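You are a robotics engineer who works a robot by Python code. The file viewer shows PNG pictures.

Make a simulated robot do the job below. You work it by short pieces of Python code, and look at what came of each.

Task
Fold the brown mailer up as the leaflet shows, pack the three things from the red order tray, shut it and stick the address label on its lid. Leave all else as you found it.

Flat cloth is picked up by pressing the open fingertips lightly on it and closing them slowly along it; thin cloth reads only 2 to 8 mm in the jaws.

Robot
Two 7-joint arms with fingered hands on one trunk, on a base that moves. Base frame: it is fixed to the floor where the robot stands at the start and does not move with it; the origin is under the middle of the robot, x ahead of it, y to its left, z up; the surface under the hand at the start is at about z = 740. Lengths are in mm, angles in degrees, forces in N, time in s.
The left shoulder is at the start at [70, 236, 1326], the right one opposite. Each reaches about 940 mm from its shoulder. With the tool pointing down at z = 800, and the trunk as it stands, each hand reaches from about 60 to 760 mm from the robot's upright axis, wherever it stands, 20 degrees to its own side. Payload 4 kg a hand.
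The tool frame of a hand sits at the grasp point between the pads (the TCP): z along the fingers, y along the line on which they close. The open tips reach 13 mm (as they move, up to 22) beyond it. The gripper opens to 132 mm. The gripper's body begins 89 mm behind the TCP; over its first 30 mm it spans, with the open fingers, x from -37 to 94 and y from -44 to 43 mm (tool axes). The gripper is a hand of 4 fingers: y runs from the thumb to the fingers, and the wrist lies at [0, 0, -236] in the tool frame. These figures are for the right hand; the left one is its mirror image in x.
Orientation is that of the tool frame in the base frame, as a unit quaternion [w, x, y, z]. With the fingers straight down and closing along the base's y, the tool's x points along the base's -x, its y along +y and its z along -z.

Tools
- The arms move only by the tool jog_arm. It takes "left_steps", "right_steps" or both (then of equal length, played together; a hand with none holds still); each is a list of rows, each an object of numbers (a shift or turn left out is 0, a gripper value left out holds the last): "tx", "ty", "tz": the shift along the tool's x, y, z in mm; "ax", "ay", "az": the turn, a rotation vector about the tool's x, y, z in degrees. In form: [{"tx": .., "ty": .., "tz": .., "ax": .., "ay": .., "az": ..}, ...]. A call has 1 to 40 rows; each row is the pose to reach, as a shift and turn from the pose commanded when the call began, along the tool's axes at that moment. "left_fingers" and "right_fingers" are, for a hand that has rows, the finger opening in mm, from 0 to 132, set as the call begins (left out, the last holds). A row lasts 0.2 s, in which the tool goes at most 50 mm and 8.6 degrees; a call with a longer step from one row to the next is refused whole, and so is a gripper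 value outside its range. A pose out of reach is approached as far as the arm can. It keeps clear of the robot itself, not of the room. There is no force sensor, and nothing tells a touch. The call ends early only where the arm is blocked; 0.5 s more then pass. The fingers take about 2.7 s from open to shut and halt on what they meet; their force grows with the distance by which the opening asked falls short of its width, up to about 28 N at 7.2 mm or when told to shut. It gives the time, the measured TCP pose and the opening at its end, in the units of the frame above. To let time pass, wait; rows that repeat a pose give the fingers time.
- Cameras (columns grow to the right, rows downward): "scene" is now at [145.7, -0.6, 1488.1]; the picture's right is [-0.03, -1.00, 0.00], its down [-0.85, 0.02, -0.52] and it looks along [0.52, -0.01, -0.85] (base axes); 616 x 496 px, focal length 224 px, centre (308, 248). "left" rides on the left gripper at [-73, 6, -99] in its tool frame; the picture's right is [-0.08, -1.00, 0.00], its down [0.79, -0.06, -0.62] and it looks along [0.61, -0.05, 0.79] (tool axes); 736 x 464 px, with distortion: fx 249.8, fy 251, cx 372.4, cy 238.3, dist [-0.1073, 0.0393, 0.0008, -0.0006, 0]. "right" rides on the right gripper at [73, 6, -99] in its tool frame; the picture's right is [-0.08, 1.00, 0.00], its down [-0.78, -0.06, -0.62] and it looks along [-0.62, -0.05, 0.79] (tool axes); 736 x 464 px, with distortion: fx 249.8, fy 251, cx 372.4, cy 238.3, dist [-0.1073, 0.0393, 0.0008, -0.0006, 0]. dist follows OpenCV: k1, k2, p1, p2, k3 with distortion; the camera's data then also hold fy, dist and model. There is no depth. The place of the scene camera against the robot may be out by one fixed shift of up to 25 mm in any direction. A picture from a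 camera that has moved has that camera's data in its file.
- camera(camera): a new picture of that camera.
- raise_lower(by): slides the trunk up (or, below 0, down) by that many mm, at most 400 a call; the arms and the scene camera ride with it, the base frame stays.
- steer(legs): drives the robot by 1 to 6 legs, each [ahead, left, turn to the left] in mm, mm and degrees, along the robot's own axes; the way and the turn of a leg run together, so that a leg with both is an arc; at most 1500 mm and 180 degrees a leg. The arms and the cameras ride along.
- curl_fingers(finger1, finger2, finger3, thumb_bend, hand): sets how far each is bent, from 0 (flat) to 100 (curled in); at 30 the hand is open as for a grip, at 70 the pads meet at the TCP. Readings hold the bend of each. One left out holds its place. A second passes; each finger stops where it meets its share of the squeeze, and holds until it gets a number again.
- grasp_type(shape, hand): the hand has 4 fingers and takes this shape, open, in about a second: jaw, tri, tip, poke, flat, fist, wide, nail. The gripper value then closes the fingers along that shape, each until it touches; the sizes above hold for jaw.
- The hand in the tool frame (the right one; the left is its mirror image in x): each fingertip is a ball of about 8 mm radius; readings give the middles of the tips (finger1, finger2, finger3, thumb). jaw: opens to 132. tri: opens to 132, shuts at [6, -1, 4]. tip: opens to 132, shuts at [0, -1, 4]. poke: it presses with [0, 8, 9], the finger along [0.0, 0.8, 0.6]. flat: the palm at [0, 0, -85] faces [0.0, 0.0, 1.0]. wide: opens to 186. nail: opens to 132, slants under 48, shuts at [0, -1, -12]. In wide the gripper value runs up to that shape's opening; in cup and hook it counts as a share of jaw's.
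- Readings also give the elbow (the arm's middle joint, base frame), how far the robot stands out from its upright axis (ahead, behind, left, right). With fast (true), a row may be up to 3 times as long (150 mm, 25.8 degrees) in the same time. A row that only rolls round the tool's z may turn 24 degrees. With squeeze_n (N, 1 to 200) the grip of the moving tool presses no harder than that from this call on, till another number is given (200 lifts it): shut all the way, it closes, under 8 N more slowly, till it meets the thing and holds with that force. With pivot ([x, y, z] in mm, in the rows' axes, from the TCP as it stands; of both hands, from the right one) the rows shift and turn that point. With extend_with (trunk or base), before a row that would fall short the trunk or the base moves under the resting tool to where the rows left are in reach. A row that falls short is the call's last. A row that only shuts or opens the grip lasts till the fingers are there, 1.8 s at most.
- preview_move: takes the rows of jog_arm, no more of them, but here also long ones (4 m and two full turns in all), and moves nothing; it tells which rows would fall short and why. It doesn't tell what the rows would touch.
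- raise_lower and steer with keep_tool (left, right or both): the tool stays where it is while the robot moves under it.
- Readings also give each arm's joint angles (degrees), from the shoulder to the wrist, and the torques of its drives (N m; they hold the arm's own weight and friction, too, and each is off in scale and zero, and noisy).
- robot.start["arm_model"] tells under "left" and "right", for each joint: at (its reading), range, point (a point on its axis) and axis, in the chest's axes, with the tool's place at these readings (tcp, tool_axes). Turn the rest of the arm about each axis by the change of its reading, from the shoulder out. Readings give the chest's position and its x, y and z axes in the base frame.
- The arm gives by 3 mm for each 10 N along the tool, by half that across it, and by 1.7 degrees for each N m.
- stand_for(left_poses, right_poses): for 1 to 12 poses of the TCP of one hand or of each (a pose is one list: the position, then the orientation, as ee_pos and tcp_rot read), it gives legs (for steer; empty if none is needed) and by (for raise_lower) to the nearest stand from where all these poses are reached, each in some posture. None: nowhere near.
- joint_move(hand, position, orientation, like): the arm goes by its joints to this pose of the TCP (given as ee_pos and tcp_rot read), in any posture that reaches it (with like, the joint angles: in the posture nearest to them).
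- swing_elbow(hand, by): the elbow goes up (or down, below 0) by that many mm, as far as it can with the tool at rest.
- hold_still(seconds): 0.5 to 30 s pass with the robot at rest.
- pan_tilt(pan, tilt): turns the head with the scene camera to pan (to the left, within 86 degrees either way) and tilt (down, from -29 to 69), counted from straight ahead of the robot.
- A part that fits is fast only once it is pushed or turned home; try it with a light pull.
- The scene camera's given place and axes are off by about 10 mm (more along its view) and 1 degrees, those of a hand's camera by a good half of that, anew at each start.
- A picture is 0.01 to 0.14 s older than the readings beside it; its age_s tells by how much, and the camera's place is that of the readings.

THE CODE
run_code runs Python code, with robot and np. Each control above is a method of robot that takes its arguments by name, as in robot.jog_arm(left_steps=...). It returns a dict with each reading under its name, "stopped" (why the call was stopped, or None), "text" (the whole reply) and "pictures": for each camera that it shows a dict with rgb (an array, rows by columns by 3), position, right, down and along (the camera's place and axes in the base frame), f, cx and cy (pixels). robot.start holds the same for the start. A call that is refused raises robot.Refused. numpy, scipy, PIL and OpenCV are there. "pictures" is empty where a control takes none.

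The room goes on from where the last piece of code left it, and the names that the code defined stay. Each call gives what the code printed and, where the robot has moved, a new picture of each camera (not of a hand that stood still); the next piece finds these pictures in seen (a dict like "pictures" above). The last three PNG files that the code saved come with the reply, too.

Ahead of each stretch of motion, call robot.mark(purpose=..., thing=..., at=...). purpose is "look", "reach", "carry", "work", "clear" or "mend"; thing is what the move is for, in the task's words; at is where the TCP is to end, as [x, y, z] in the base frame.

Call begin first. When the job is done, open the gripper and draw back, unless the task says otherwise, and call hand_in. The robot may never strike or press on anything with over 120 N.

Request:
begin()

```text
The code runs in /workdir/runs/start0.
clock: 0.0
left_ee_pos: [429.5, 639.2, 909.7]
left_tcp_rot: [0.0, 0.0, 1.0, -0.001]
left_gripper_width: 131.7
left_shape: jaw
left_bend: [30.0, 30.0, 30.0, 30.0]
left_fingertips: [[-23.5, 74.1, 4.7], [-0.6, 74.1, 4.9], [22.9, 74.2, 4.8], [-0.2, -76.2, 4.6]]
left_joint angles: [102.2, 23.2, 124.7, 78.4, 52.9, 18.3, -104.2]
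left_joint torques: [17.29, -2.39, -6.53, -3.08, -0.48, -0.08, -0.01]
left_elbow: [374.9, 396.5, 1374.2]
right_ee_pos: [567.6, -159.8, 989.2]
right_tcp_rot: [-0.001, 0.0, 1.0, -0.001]
right_gripper_width: 131.9
right_shape: jaw
right_bend: [30.0, 30.0, 30.0, 30.0]
right_fingertips: [[22.9, 74.3, 5.2], [-0.6, 73.5, 5.4], [-23.5, 74.5, 5.1], [0.1, -74.9, 4.0]]
right_joint angles: [93.8, 29.4, -99.9, 88.3, -82.0, 3.4, 58.9]
right_joint torques: [20.96, -0.32, 10.03, -0.65, -0.2, 0.12, 0.06]
right_elbow: [383.9, -380.3, 1340.8]
trunk travel left (down, up): [-806.0, 134.0]
robot x, y, heading: [-0.2, 3.3, 0.3]
stands out: [622.0, 288.0, 723.0, 453.0]
chest position: [5.7, 0.9, 1326.9]
chest axes: [[1.0, 0.0, -0.004], [0.0, 1.0, -0.0011], [0.004, 0.0011, 1.0]]
head pan, tilt: [-1.5, 58.2]
at 0 s; pictures: scene, right, left
```

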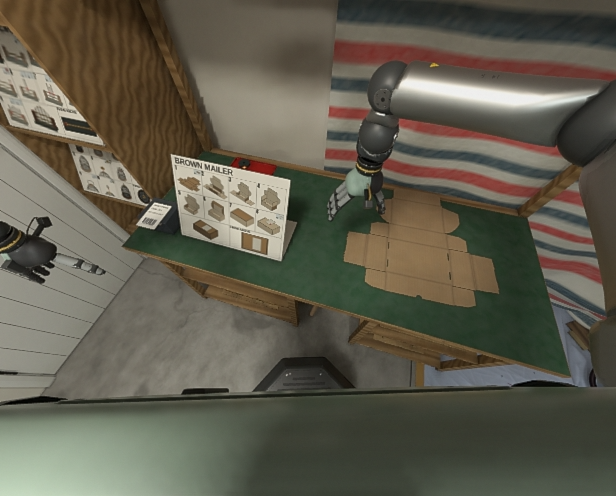

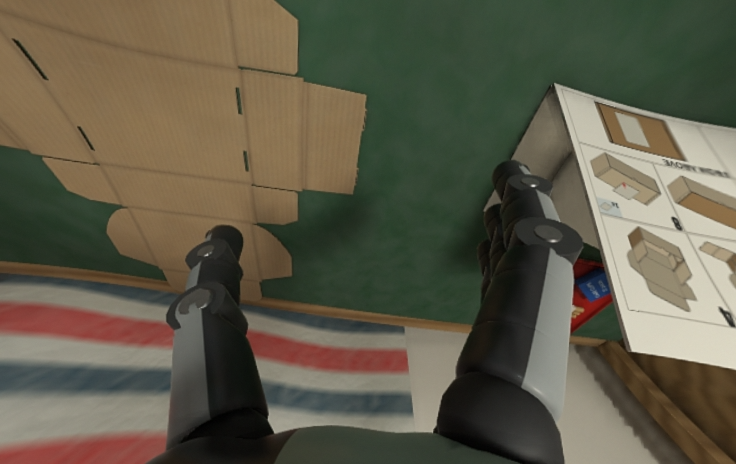

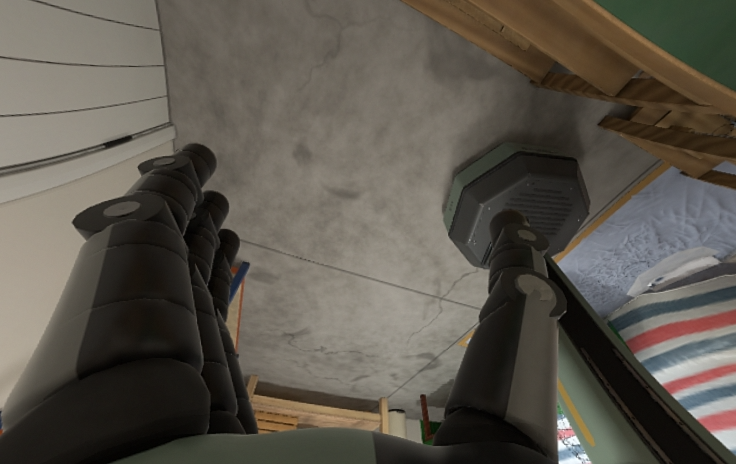

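```python
from PIL import Image
import cv2, os
print(os.getcwd())
print(robot.start.keys())
P=robot.start['pictures']
for k,v in P.items():
    print(k,{a:(b if a!='rgb' else b.shape) for a,b in v.items()})
im=P['scene']['rgb']
def crop(im,x0,y0,x1,y1,s,name):
    c=Image.fromarray(im[y0:y1,x0:x1]).resize(((x1-x0)*s,(y1-y0)*s),Image.LANCZOS); c.save(name)
crop(im,160,145,305,270,8,'a.png')
crop(im,330,170,520,320,6,'b.png')
crop(P['right']['rgb'],540,70,736,380,4,'c.png')
print(robot.start['arm_model'])
print(robot.start['text'])
```

```text
/workdir/runs/start0
dict_keys(['stopped', 'text', 'clock', 'left_ee_pos', 'left_tcp_rot', 'left_gripper_width', 'left_shape', 'left_bend', 'left_fingertips', 'left_joint angles', 'left_joint torques', 'left_elbow', 'right_ee_pos', 'right_tcp_rot', 'right_gripper_width', 'right_shape', 'right_bend', 'right_fingertips', 'right_joint angles', 'right_joint torques', 'right_elbow', 'trunk travel left (down, up)', 'robot x, y, heading', 'stands out', 'chest position', 'chest axes', 'head pan, tilt', 'pictures', 'arm_model'])
scene {'position': array([ 1.4570e+02, -6.0000e-01,  1.4881e+03]), 'right': array([-0.0263, -0.9997,  0.0012]), 'down': array([-0.8518,  0.0217, -0.5234]), 'along': array([ 0.5232, -0.0148, -0.8521]), 'f': 224.5, 'cx': 308.0, 'cy': 248.0, 'age_s': 0.111, 'rgb': (496, 616, 3)}
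right {'position': array([ 495.6, -153.6, 1089.8]), 'right': array([ 0.0768,  0.9971, -0.0024]), 'down': array([ 0.786 , -0.059 ,  0.6155]), 'along': array([ 0.6135, -0.0492, -0.7881]), 'f': 249.8, 'cx': 372.4, 'cy': 238.3, 'fy': 251.0, 'dist': array([-0.1073,  0.0393,  0.0008, -0.0006,  0.    ]), 'model': 'radial', 'age_s': 0.112, 'rgb': (464, 736, 3)}
left {'position': array([ 503.2,  644.5, 1010.5]), 'right': array([ 0.0787, -0.9969,  0.0015]), 'down': array([-0.7837, -0.061 ,  0.6181]), 'along': array([-0.6161, -0.0498, -0.7861]), 'f': 249.8, 'cx': 372.4, 'cy': 238.3, 'fy': 251.0, 'dist': array([-0.1073,  0.0393,  0.0008, -0.0006,  0.    ]), 'model': 'radial', 'age_s': 0.11, 'rgb': (464, 736, 3)}
{'left': {'at': [102.22, 23.16, 124.69, 78.43, 52.93, 18.28, -104.24], 'range': [[-66.0, 170.0], [-23.0, 147.0], [-147.0, 147.0], [2.0, 144.0], [-84.0, 84.0], [-115.0, 115.0], [-172.0, 172.0]], 'point': [[64.7, 160.8, 0.7], [64.7, 234.0, 0.8], [158.3, 275.0, 21.5], [370.5, 394.3, 50.2], [396.7, 631.4, -100.0], [421.1, 637.5, -174.4], [421.5, 637.6, -229.4]], 'axis': [[0.0, -1.0, -0.0011], [-0.2156, -0.0011, 0.9765], [-0.8978, -0.3931, -0.1987], [-0.3959, 0.5224, 0.7552], [-0.9183, -0.2334, -0.3199], [-0.246, 0.9693, -0.0012], [-0.0066, -0.0004, 1.0]], 'slides': [False, False, False, False, False, False, False], 'tcp': [422.7, 637.6, -410.7], 'tool_axes': [[-1.0, 0.0, -0.0066], [0.0, 1.0, 0.0004], [0.0066, 0.0004, -1.0]]}, 'right': {'at': [93.85, 29.39, -99.92, 88.34, -82.01, 3.43, 58.94], 'range': [[-66.0, 170.0], [-23.0, 147.0], [-147.0, 147.0], [2.0, 144.0], [-84.0, 84.0], [-115.0, 115.0], [-172.0, 172.0]], 'point': [[64.7, -163.8, 0.4], [64.7, -237.0, 0.3], [155.3, -288.2, 6.7], [382.1, -380.5, 17.3], [554.4, -160.3, -18.3], [559.0, -162.6, -96.7], [559.4, -162.6, -151.7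]], 'axis': [[0.0, -1.0, -0.0011], [0.0711, 0.0011, -0.9975], [0.8691, -0.4908, 0.0614], [0.0143, 0.1489, 0.9887], [0.8545, -0.5154, 0.0653], [0.5163, 0.8564, 0.0042], [0.0068, 0.0008, -1.0]], 'slides': [False, False, False, False, False, False, False], 'tcp': [560.6, -162.5, -333.0], 'tool_axes': [[-1.0, 0.0004, -0.0068], [0.0004, 1.0, 0.0008], [0.0068, 0.0008, -1.0]]}}
clock: 0.0
left_ee_pos: [429.5, 639.2, 909.7]
left_tcp_rot: [0.0, 0.0, 1.0, -0.001]
left_gripper_width: 131.7
left_shape: jaw
left_bend: [30.0, 30.0, 30.0, 30.0]
left_fingertips: [[-23.5, 74.1, 4.7], [-0.6, 74.1, 4.9], [22.9, 74.2, 4.8], [-0.2, -76.2, 4.6]]
left_joint angles: [102.2, 23.2, 124.7, 78.4, 52.9, 18.3, -104.2]
left_joint torques: [17.29, -2.39, -6.53, -3.08, -0.48, -0.08, -0.01]
left_elbow: [374.9, 396.5, 1374.2]
right_ee_pos: [567.6, -159.8, 989.2]
right_tcp_rot: [-0.001, 0.0, 1.0, -0.001]
right_gripper_width: 131.9
right_shape: jaw
right_bend: [30.0, 30.0, 30.0, 30.0]
right_fingertips: [[22.9, 74.3, 5.2], [-0.6, 73.5, 5.4], [-23.5, 74.5, 5.1], [0.1, -74.9, 4.0]]
right_joint angles: [93.8, 29.4, -99.9, 88.3, -82.0, 3.4, 58.9]
right_joint torques: [20.96, -0.32, 10.03, -0.65, -0.2, 0.12, 0.06]
right_elbow: [383.9, -380.3, 1340.8]
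trunk travel left (down, up): [-806.0, 134.0]
robot x, y, heading: [-0.2, 3.3, 0.3]
stands out: [622.0, 288.0, 723.0, 453.0]
chest position: [5.7, 0.9, 1326.9]
chest axes: [[1.0, 0.0, -0.004], [0.0, 1.0, -0.0011], [0.004, 0.0011, 1.0]]
head pan, tilt: [-1.5, 58.2]
at 0 s; pictures: a.png, b.png, c.png
```

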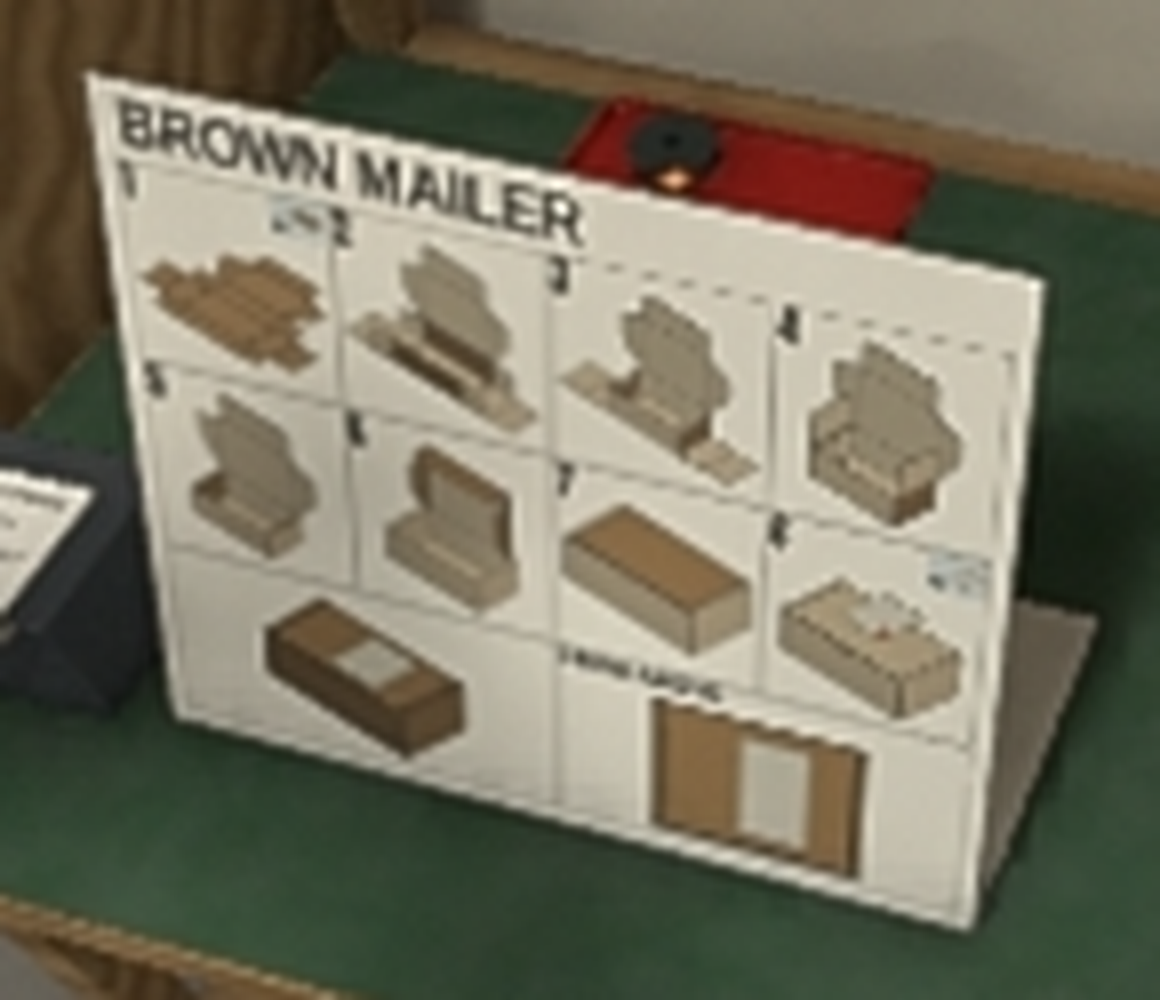

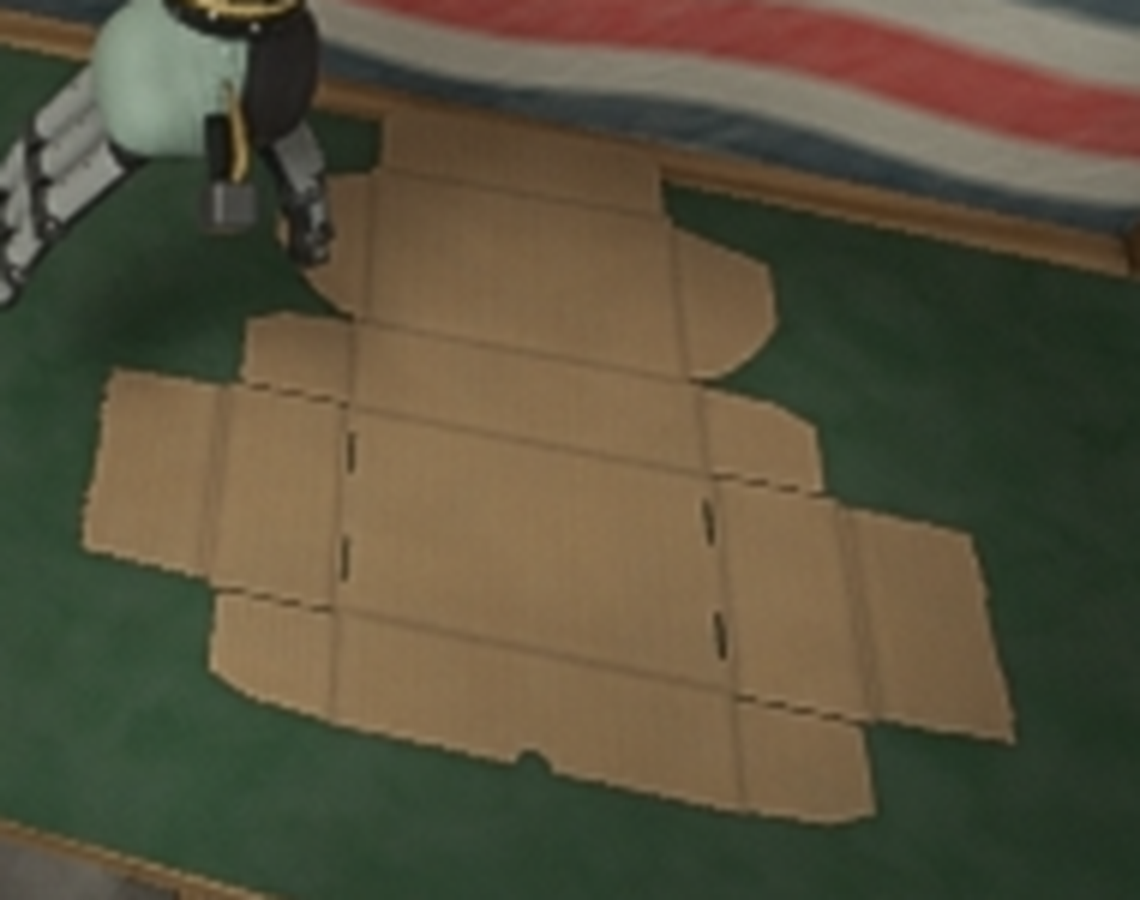

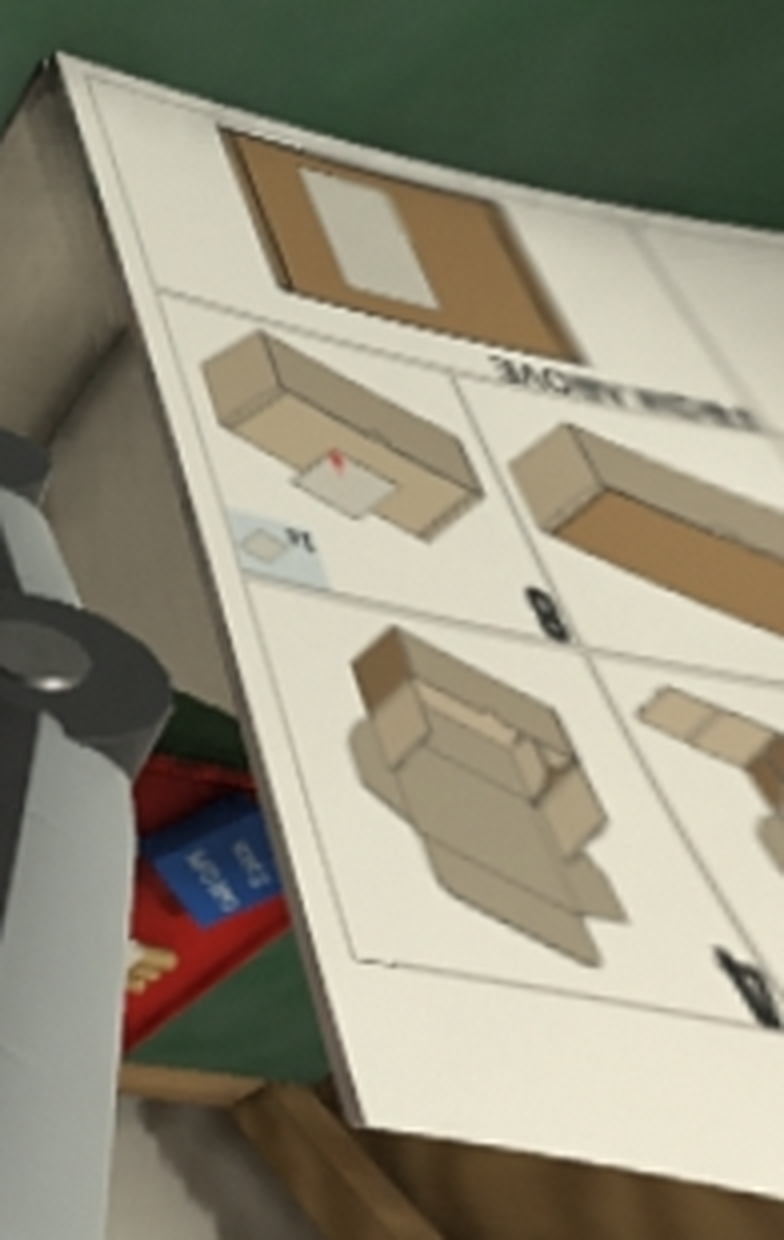

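```python
from scipy.spatial.transform import Rotation as Rot
np.set_printoptions(precision=1,suppress=True,linewidth=160)
def camR(c): return np.array([c['right'],c['down'],c['along']],float)
def proj(c,X):
    X=np.asarray(X,float); sh=X.shape[:-1]; X=X.reshape(-1,3)
    p=(X-np.array(c['position']))@camR(c).T
    z=np.where(p[:,2]>1e-3,p[:,2],1e-3)
    x=p[:,0]/z; y=p[:,1]/z
    if 'dist' in c and c['dist'] is not None:
        k1,k2,p1,p2,k3=c['dist']; r2=x*x+y*y
        f=1+k1*r2+k2*r2*r2+k3*r2**3
        x,y=x*f+2*p1*x*y+p2*(r2+2*x*x), y*f+p1*(r2+2*y*y)+2*p2*x*y
    return np.stack([c['f']*x+c['cx'],c.get('fy',c['f'])*y+c['cy']],-1).reshape(*sh,2)
def ray(c,u,v):
    fy=c.get('fy',c['f'])
    if 'dist' in c and c['dist'] is not None:
        K=np.array([[c['f'],0,c['cx']],[0,fy,c['cy']],[0,0,1]])
        xy=cv2.undistortPointsIter(np.array([[[u,v]]],float),K,np.array(c['dist'],float),None,None,(cv2.TERM_CRITERIA_COUNT|cv2.TERM_CRITERIA_EPS,100,1e-9))[0,0]
    else: xy=((u-c['cx'])/c['f'],(v-c['cy'])/fy)
    d=np.array([xy[0],xy[1],1.0])@camR(c)
    return d/np.linalg.norm(d)
def bp(c,u,v,z):
    d=ray(c,u,v); o=np.array(c['position'],float)
    return o+d*(z-o[2])/d[2]
def tri(obs):
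    A=np.zeros((3,3));b=np.zeros(3)
    for c,u,v in obs:
        d=ray(c,u,v);M=np.eye(3)-np.outer(d,d);A+=M;b+=M@np.array(c['position'])
    X=np.linalg.solve(A,b)
    return X,[np.round(proj(c,X)-[u,v],1) for c,u,v in obs]
def topview(c,x0,x1,y0,y1,z,s=1.5,grid=50,name=None):
    xs=np.arange(x1,x0,-1/s); ys=np.arange(y1,y0,-1/s)
    X,Y=np.meshgrid(xs,ys,indexing='ij')
    uv=proj(c,np.stack([X,Y,np.full_like(X,z)],-1)).astype(np.float32)
    o=cv2.remap(c['rgb'],uv[...,0],uv[...,1],cv2.INTER_CUBIC).copy()
    if grid:
        for gx in np.arange(np.ceil(x0/grid)*grid,x1,grid):
            r=int((x1-gx)*s); cv2.line(o,(0,r),(12,r),(255,255,0),1); cv2.putText(o,str(int(gx)),(14,r+4),0,0.4,(255,255,0),1)
            for gy in np.arange(np.ceil(y0/grid)*grid,y1,grid):
                cv2.circle(o,(int((y1-gy)*s),r),1,(0,255,255),-1)
        for gy in np.arange(np.ceil(y0/grid)*grid,y1,grid):
            q=int((y1-gy)*s); cv2.line(o,(q,0),(q,12),(255,255,0),1); cv2.putText(o,str(int(gy)),(q-14,24),0,0.4,(255,255,0),1)
    if name: Image.fromarray(o).save(name)
    return o
topview(P['scene'],100,950,-800,750,740,s=1,name='a.png')
topview(P['right'],250,900,-720,0,740,s=1.6,name='b.png')
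topview(P['scene'],250,900,-720,0,740,s=1.6,name='c.png')
```

```text
at 0 s; pictures: a.png, b.png, c.png
```

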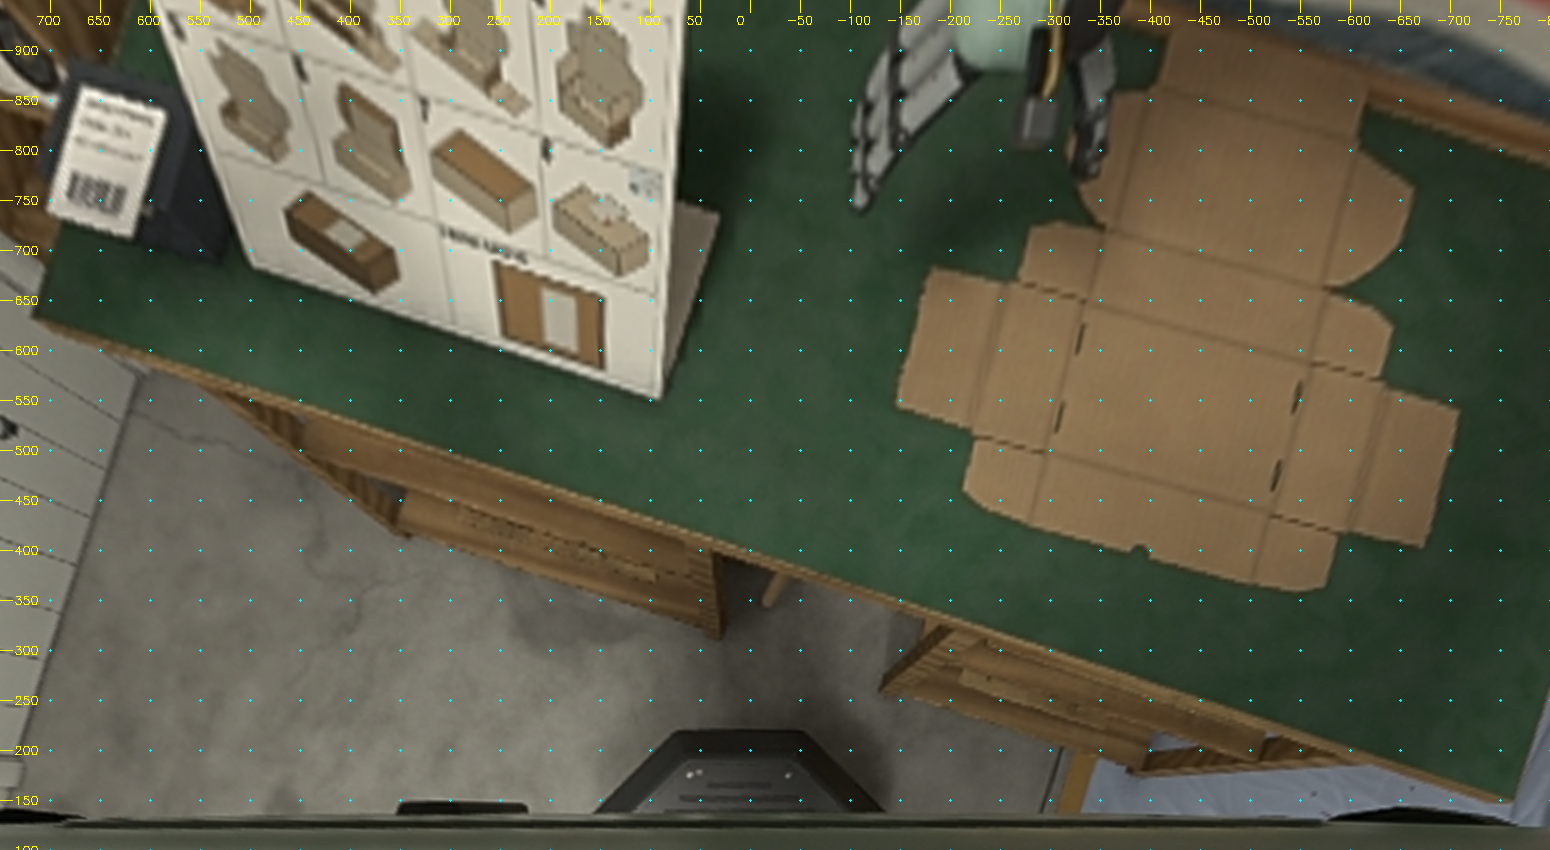

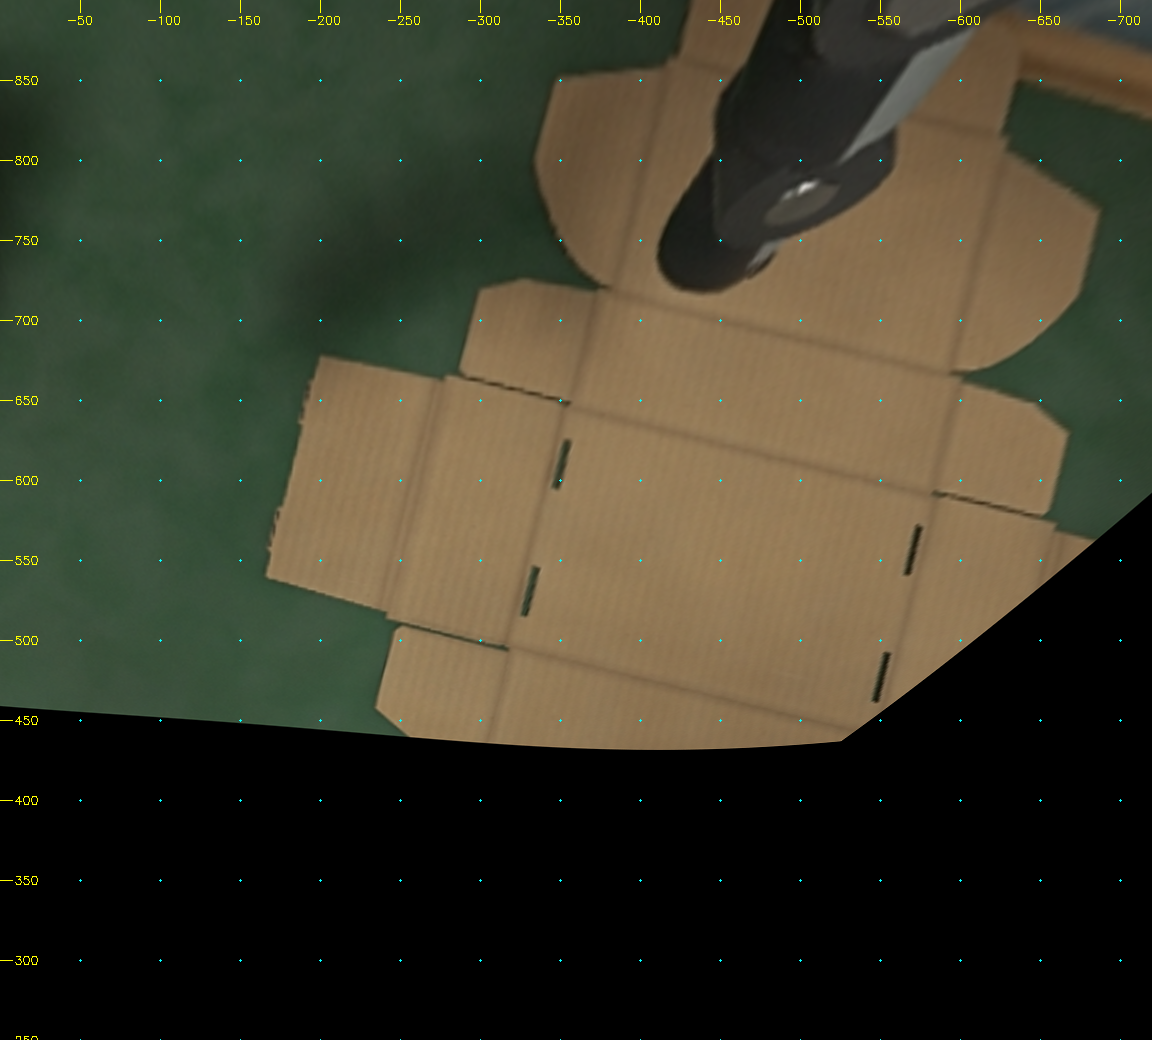

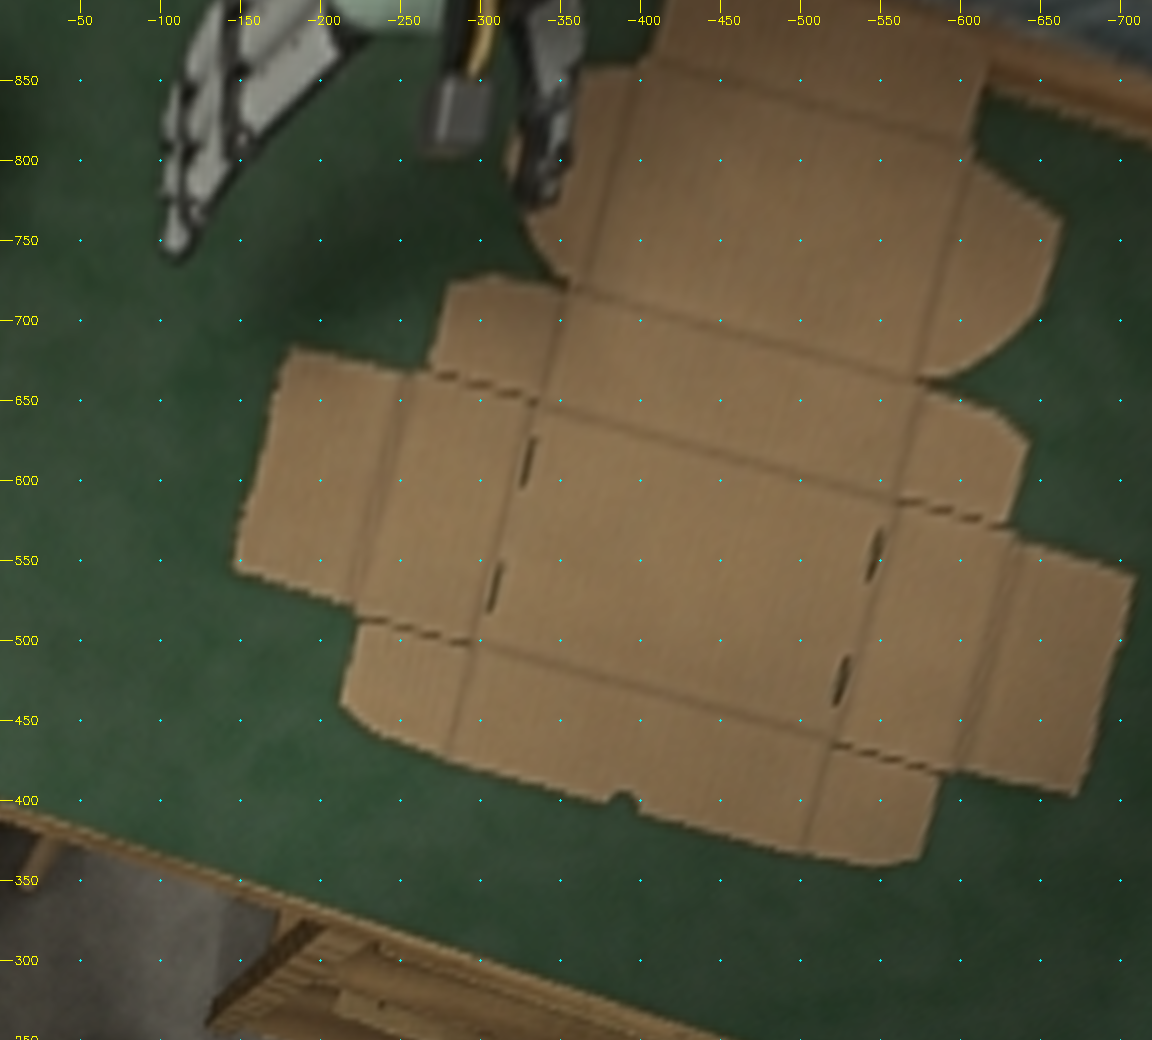

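```python
def shot(cam,n=1):
    cs=[robot.camera(camera=cam)['pictures'][cam] for i in range(n)]
    c=dict(cs[-1]); c['rgb']=np.clip(np.mean([x['rgb'].astype(float) for x in cs],0)+.5,0,255).astype(np.uint8)
    return c
S0=shot('scene',6); R0=shot('right',6)
print(np.abs(S0['rgb'].astype(float)-P['scene']['rgb']).mean())
def rect(im,quad,w,h,name):
    H=cv2.getPerspectiveTransform(np.float32([[0,0],[w,0],[w,h],[0,h]]),np.float32(quad))
    o=cv2.warpPerspective(im,H,(w,h),flags=cv2.INTER_LANCZOS4|cv2.WARP_INVERSE_MAP)
    Image.fromarray(o).save(name); return o
q=[[160+88/8-.5,145+75/8-.5],[160+1045/8-.5,145+282/8-.5],[160+972/8-.5,145+932/8-.5],[160+178/8-.5,145+718/8-.5]]
o=rect(S0['rgb'],q,1400,1100,'a.png')
crop(S0['rgb'],115,180,200,260,12,'b.png')
crop(S0['rgb'],130,240,616,410,3,'c.png')
```

```text
0.6220369012707723
at 0 s; pictures: a.png, b.png, c.png
```

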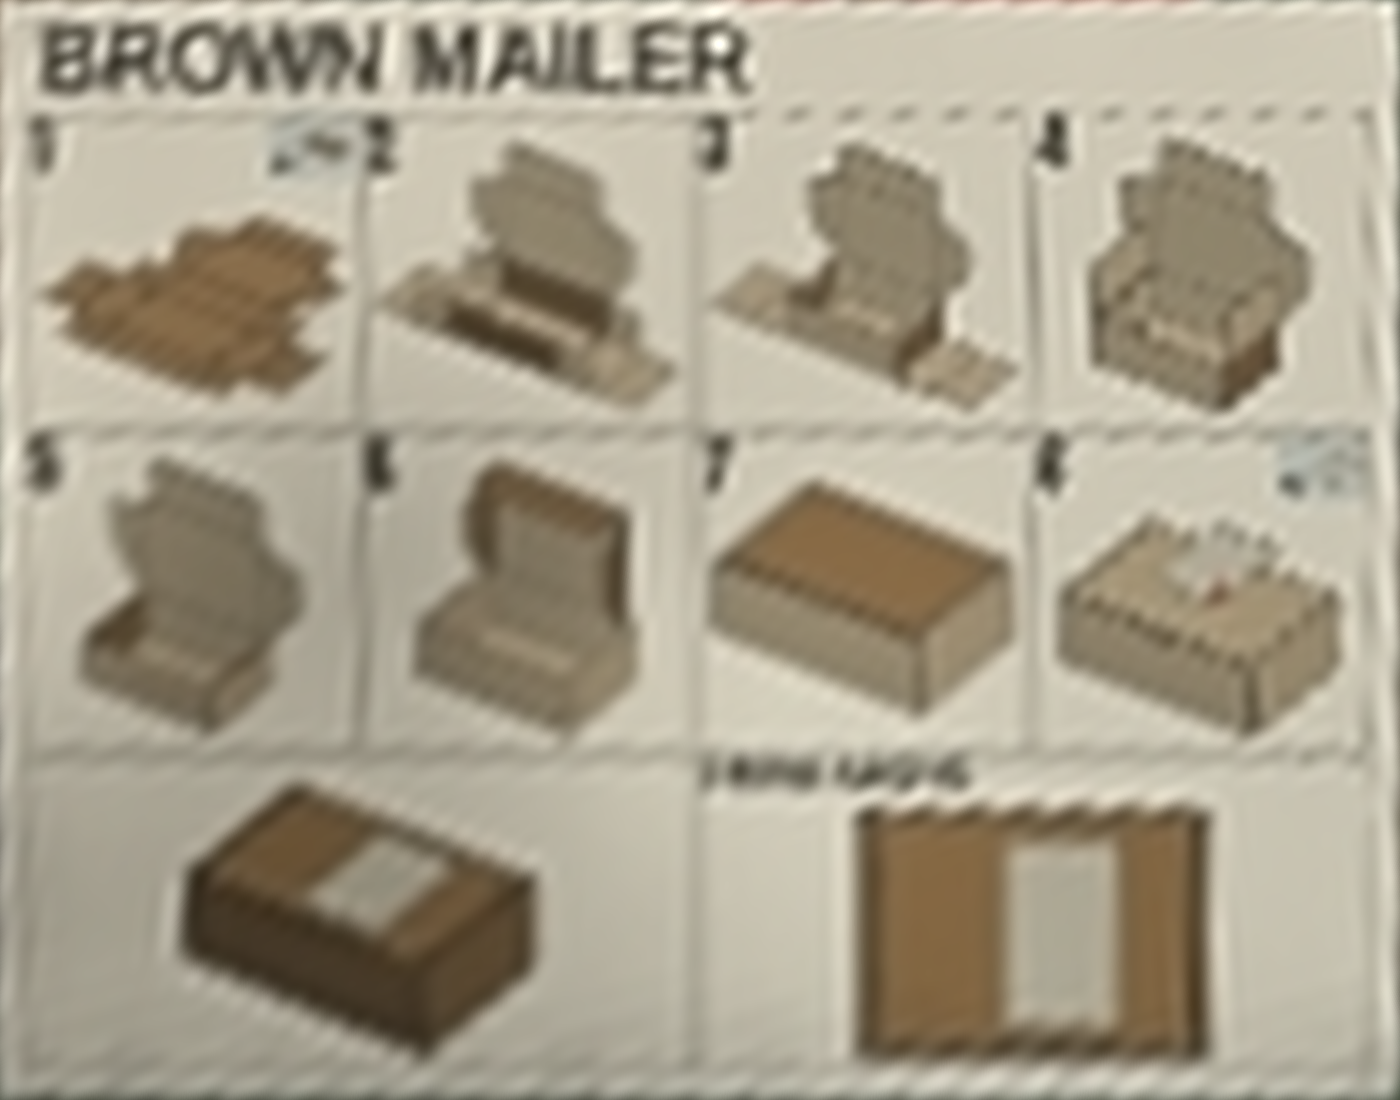

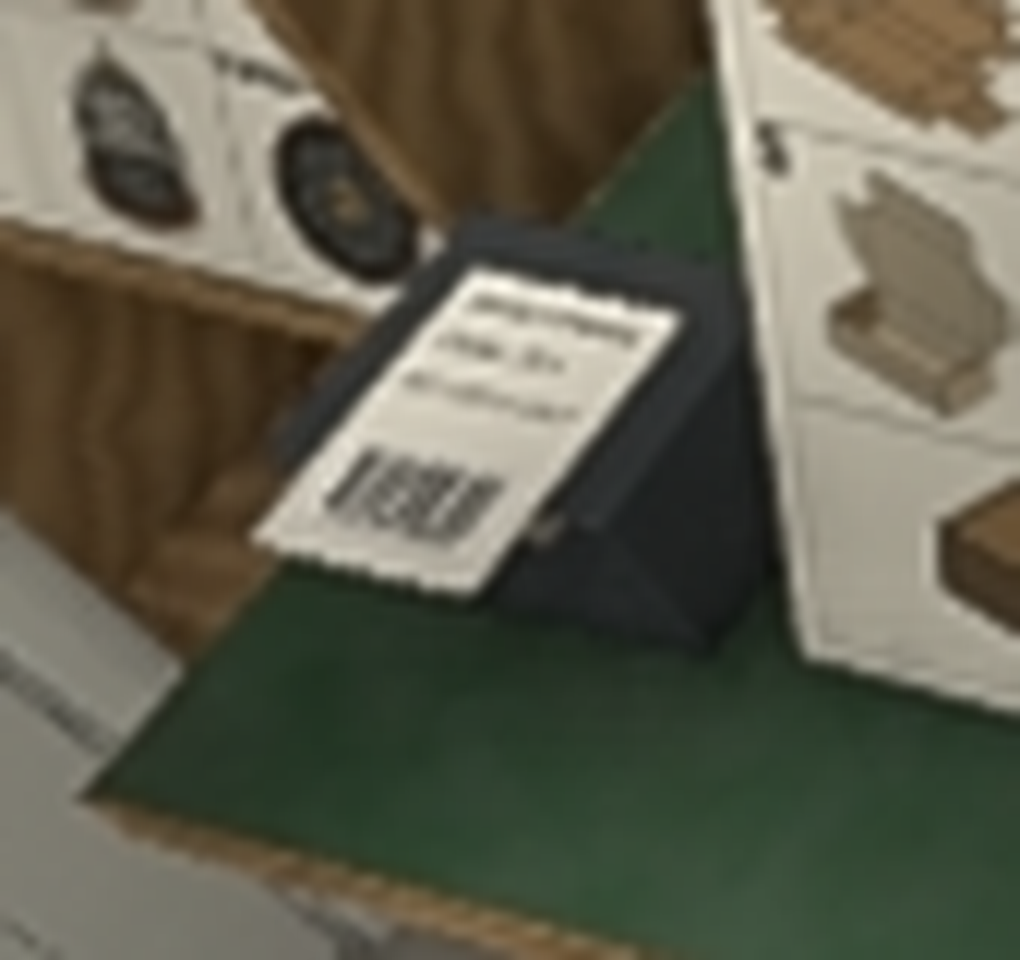

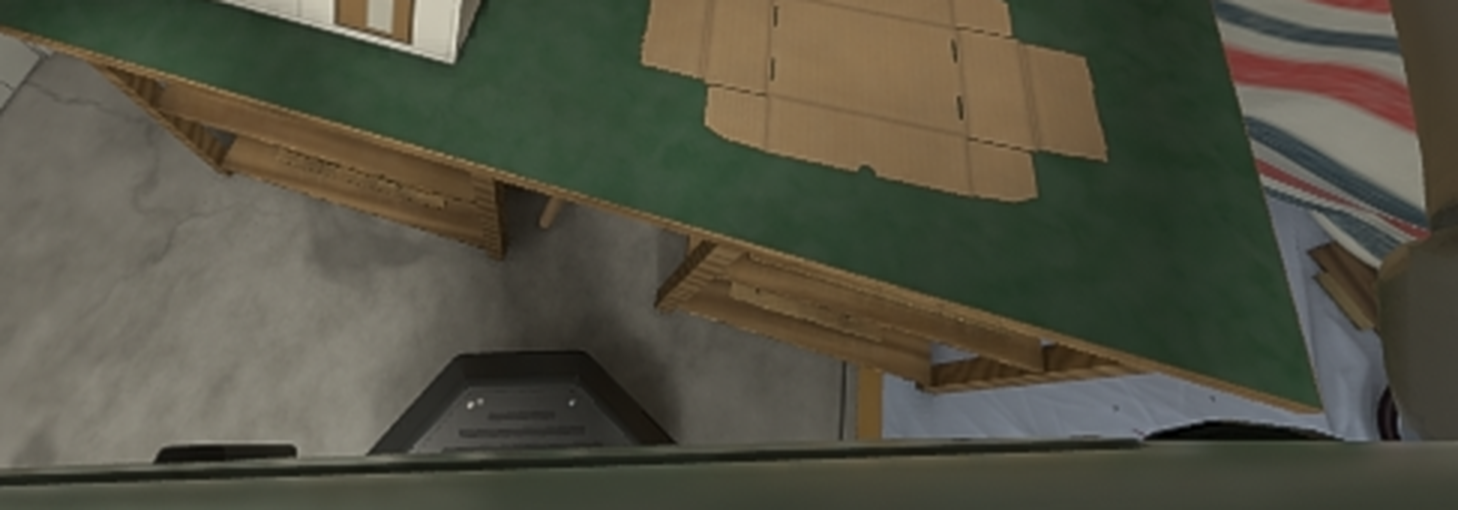

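```python
for n,(u,v) in dict(f1=(350,341.7),f2=(438.3,370),f3=(130+500/3,240+258/3),f4=(130+222/3,240+172/3)).items():
    print(n,bp(S0,u,v,0))
for n,(u,v) in dict(tl=(123,246),tr=(570,377)).items(): print(n,bp(S0,u,v,740))
crop(R0['rgb'],0,0,380,320,4,'a.png')
crop(S0['rgb'],335,180,510,315,8,'b.png')
L0=shot('left',3)
crop(L0['rgb'],420,0,736,330,4,'c.png')
```

```text
f1 [ 372.  -268.6    0. ]
f2 [ 204.7 -764.7    0. ]
f3 [474.7  61.6   0. ]
f4 [681.2 696.2   0. ]
tl [632.8 712.6 740. ]
tr [ 147.7 -760.1  740. ]
at 0 s; pictures: a.png, b.png, c.png
```

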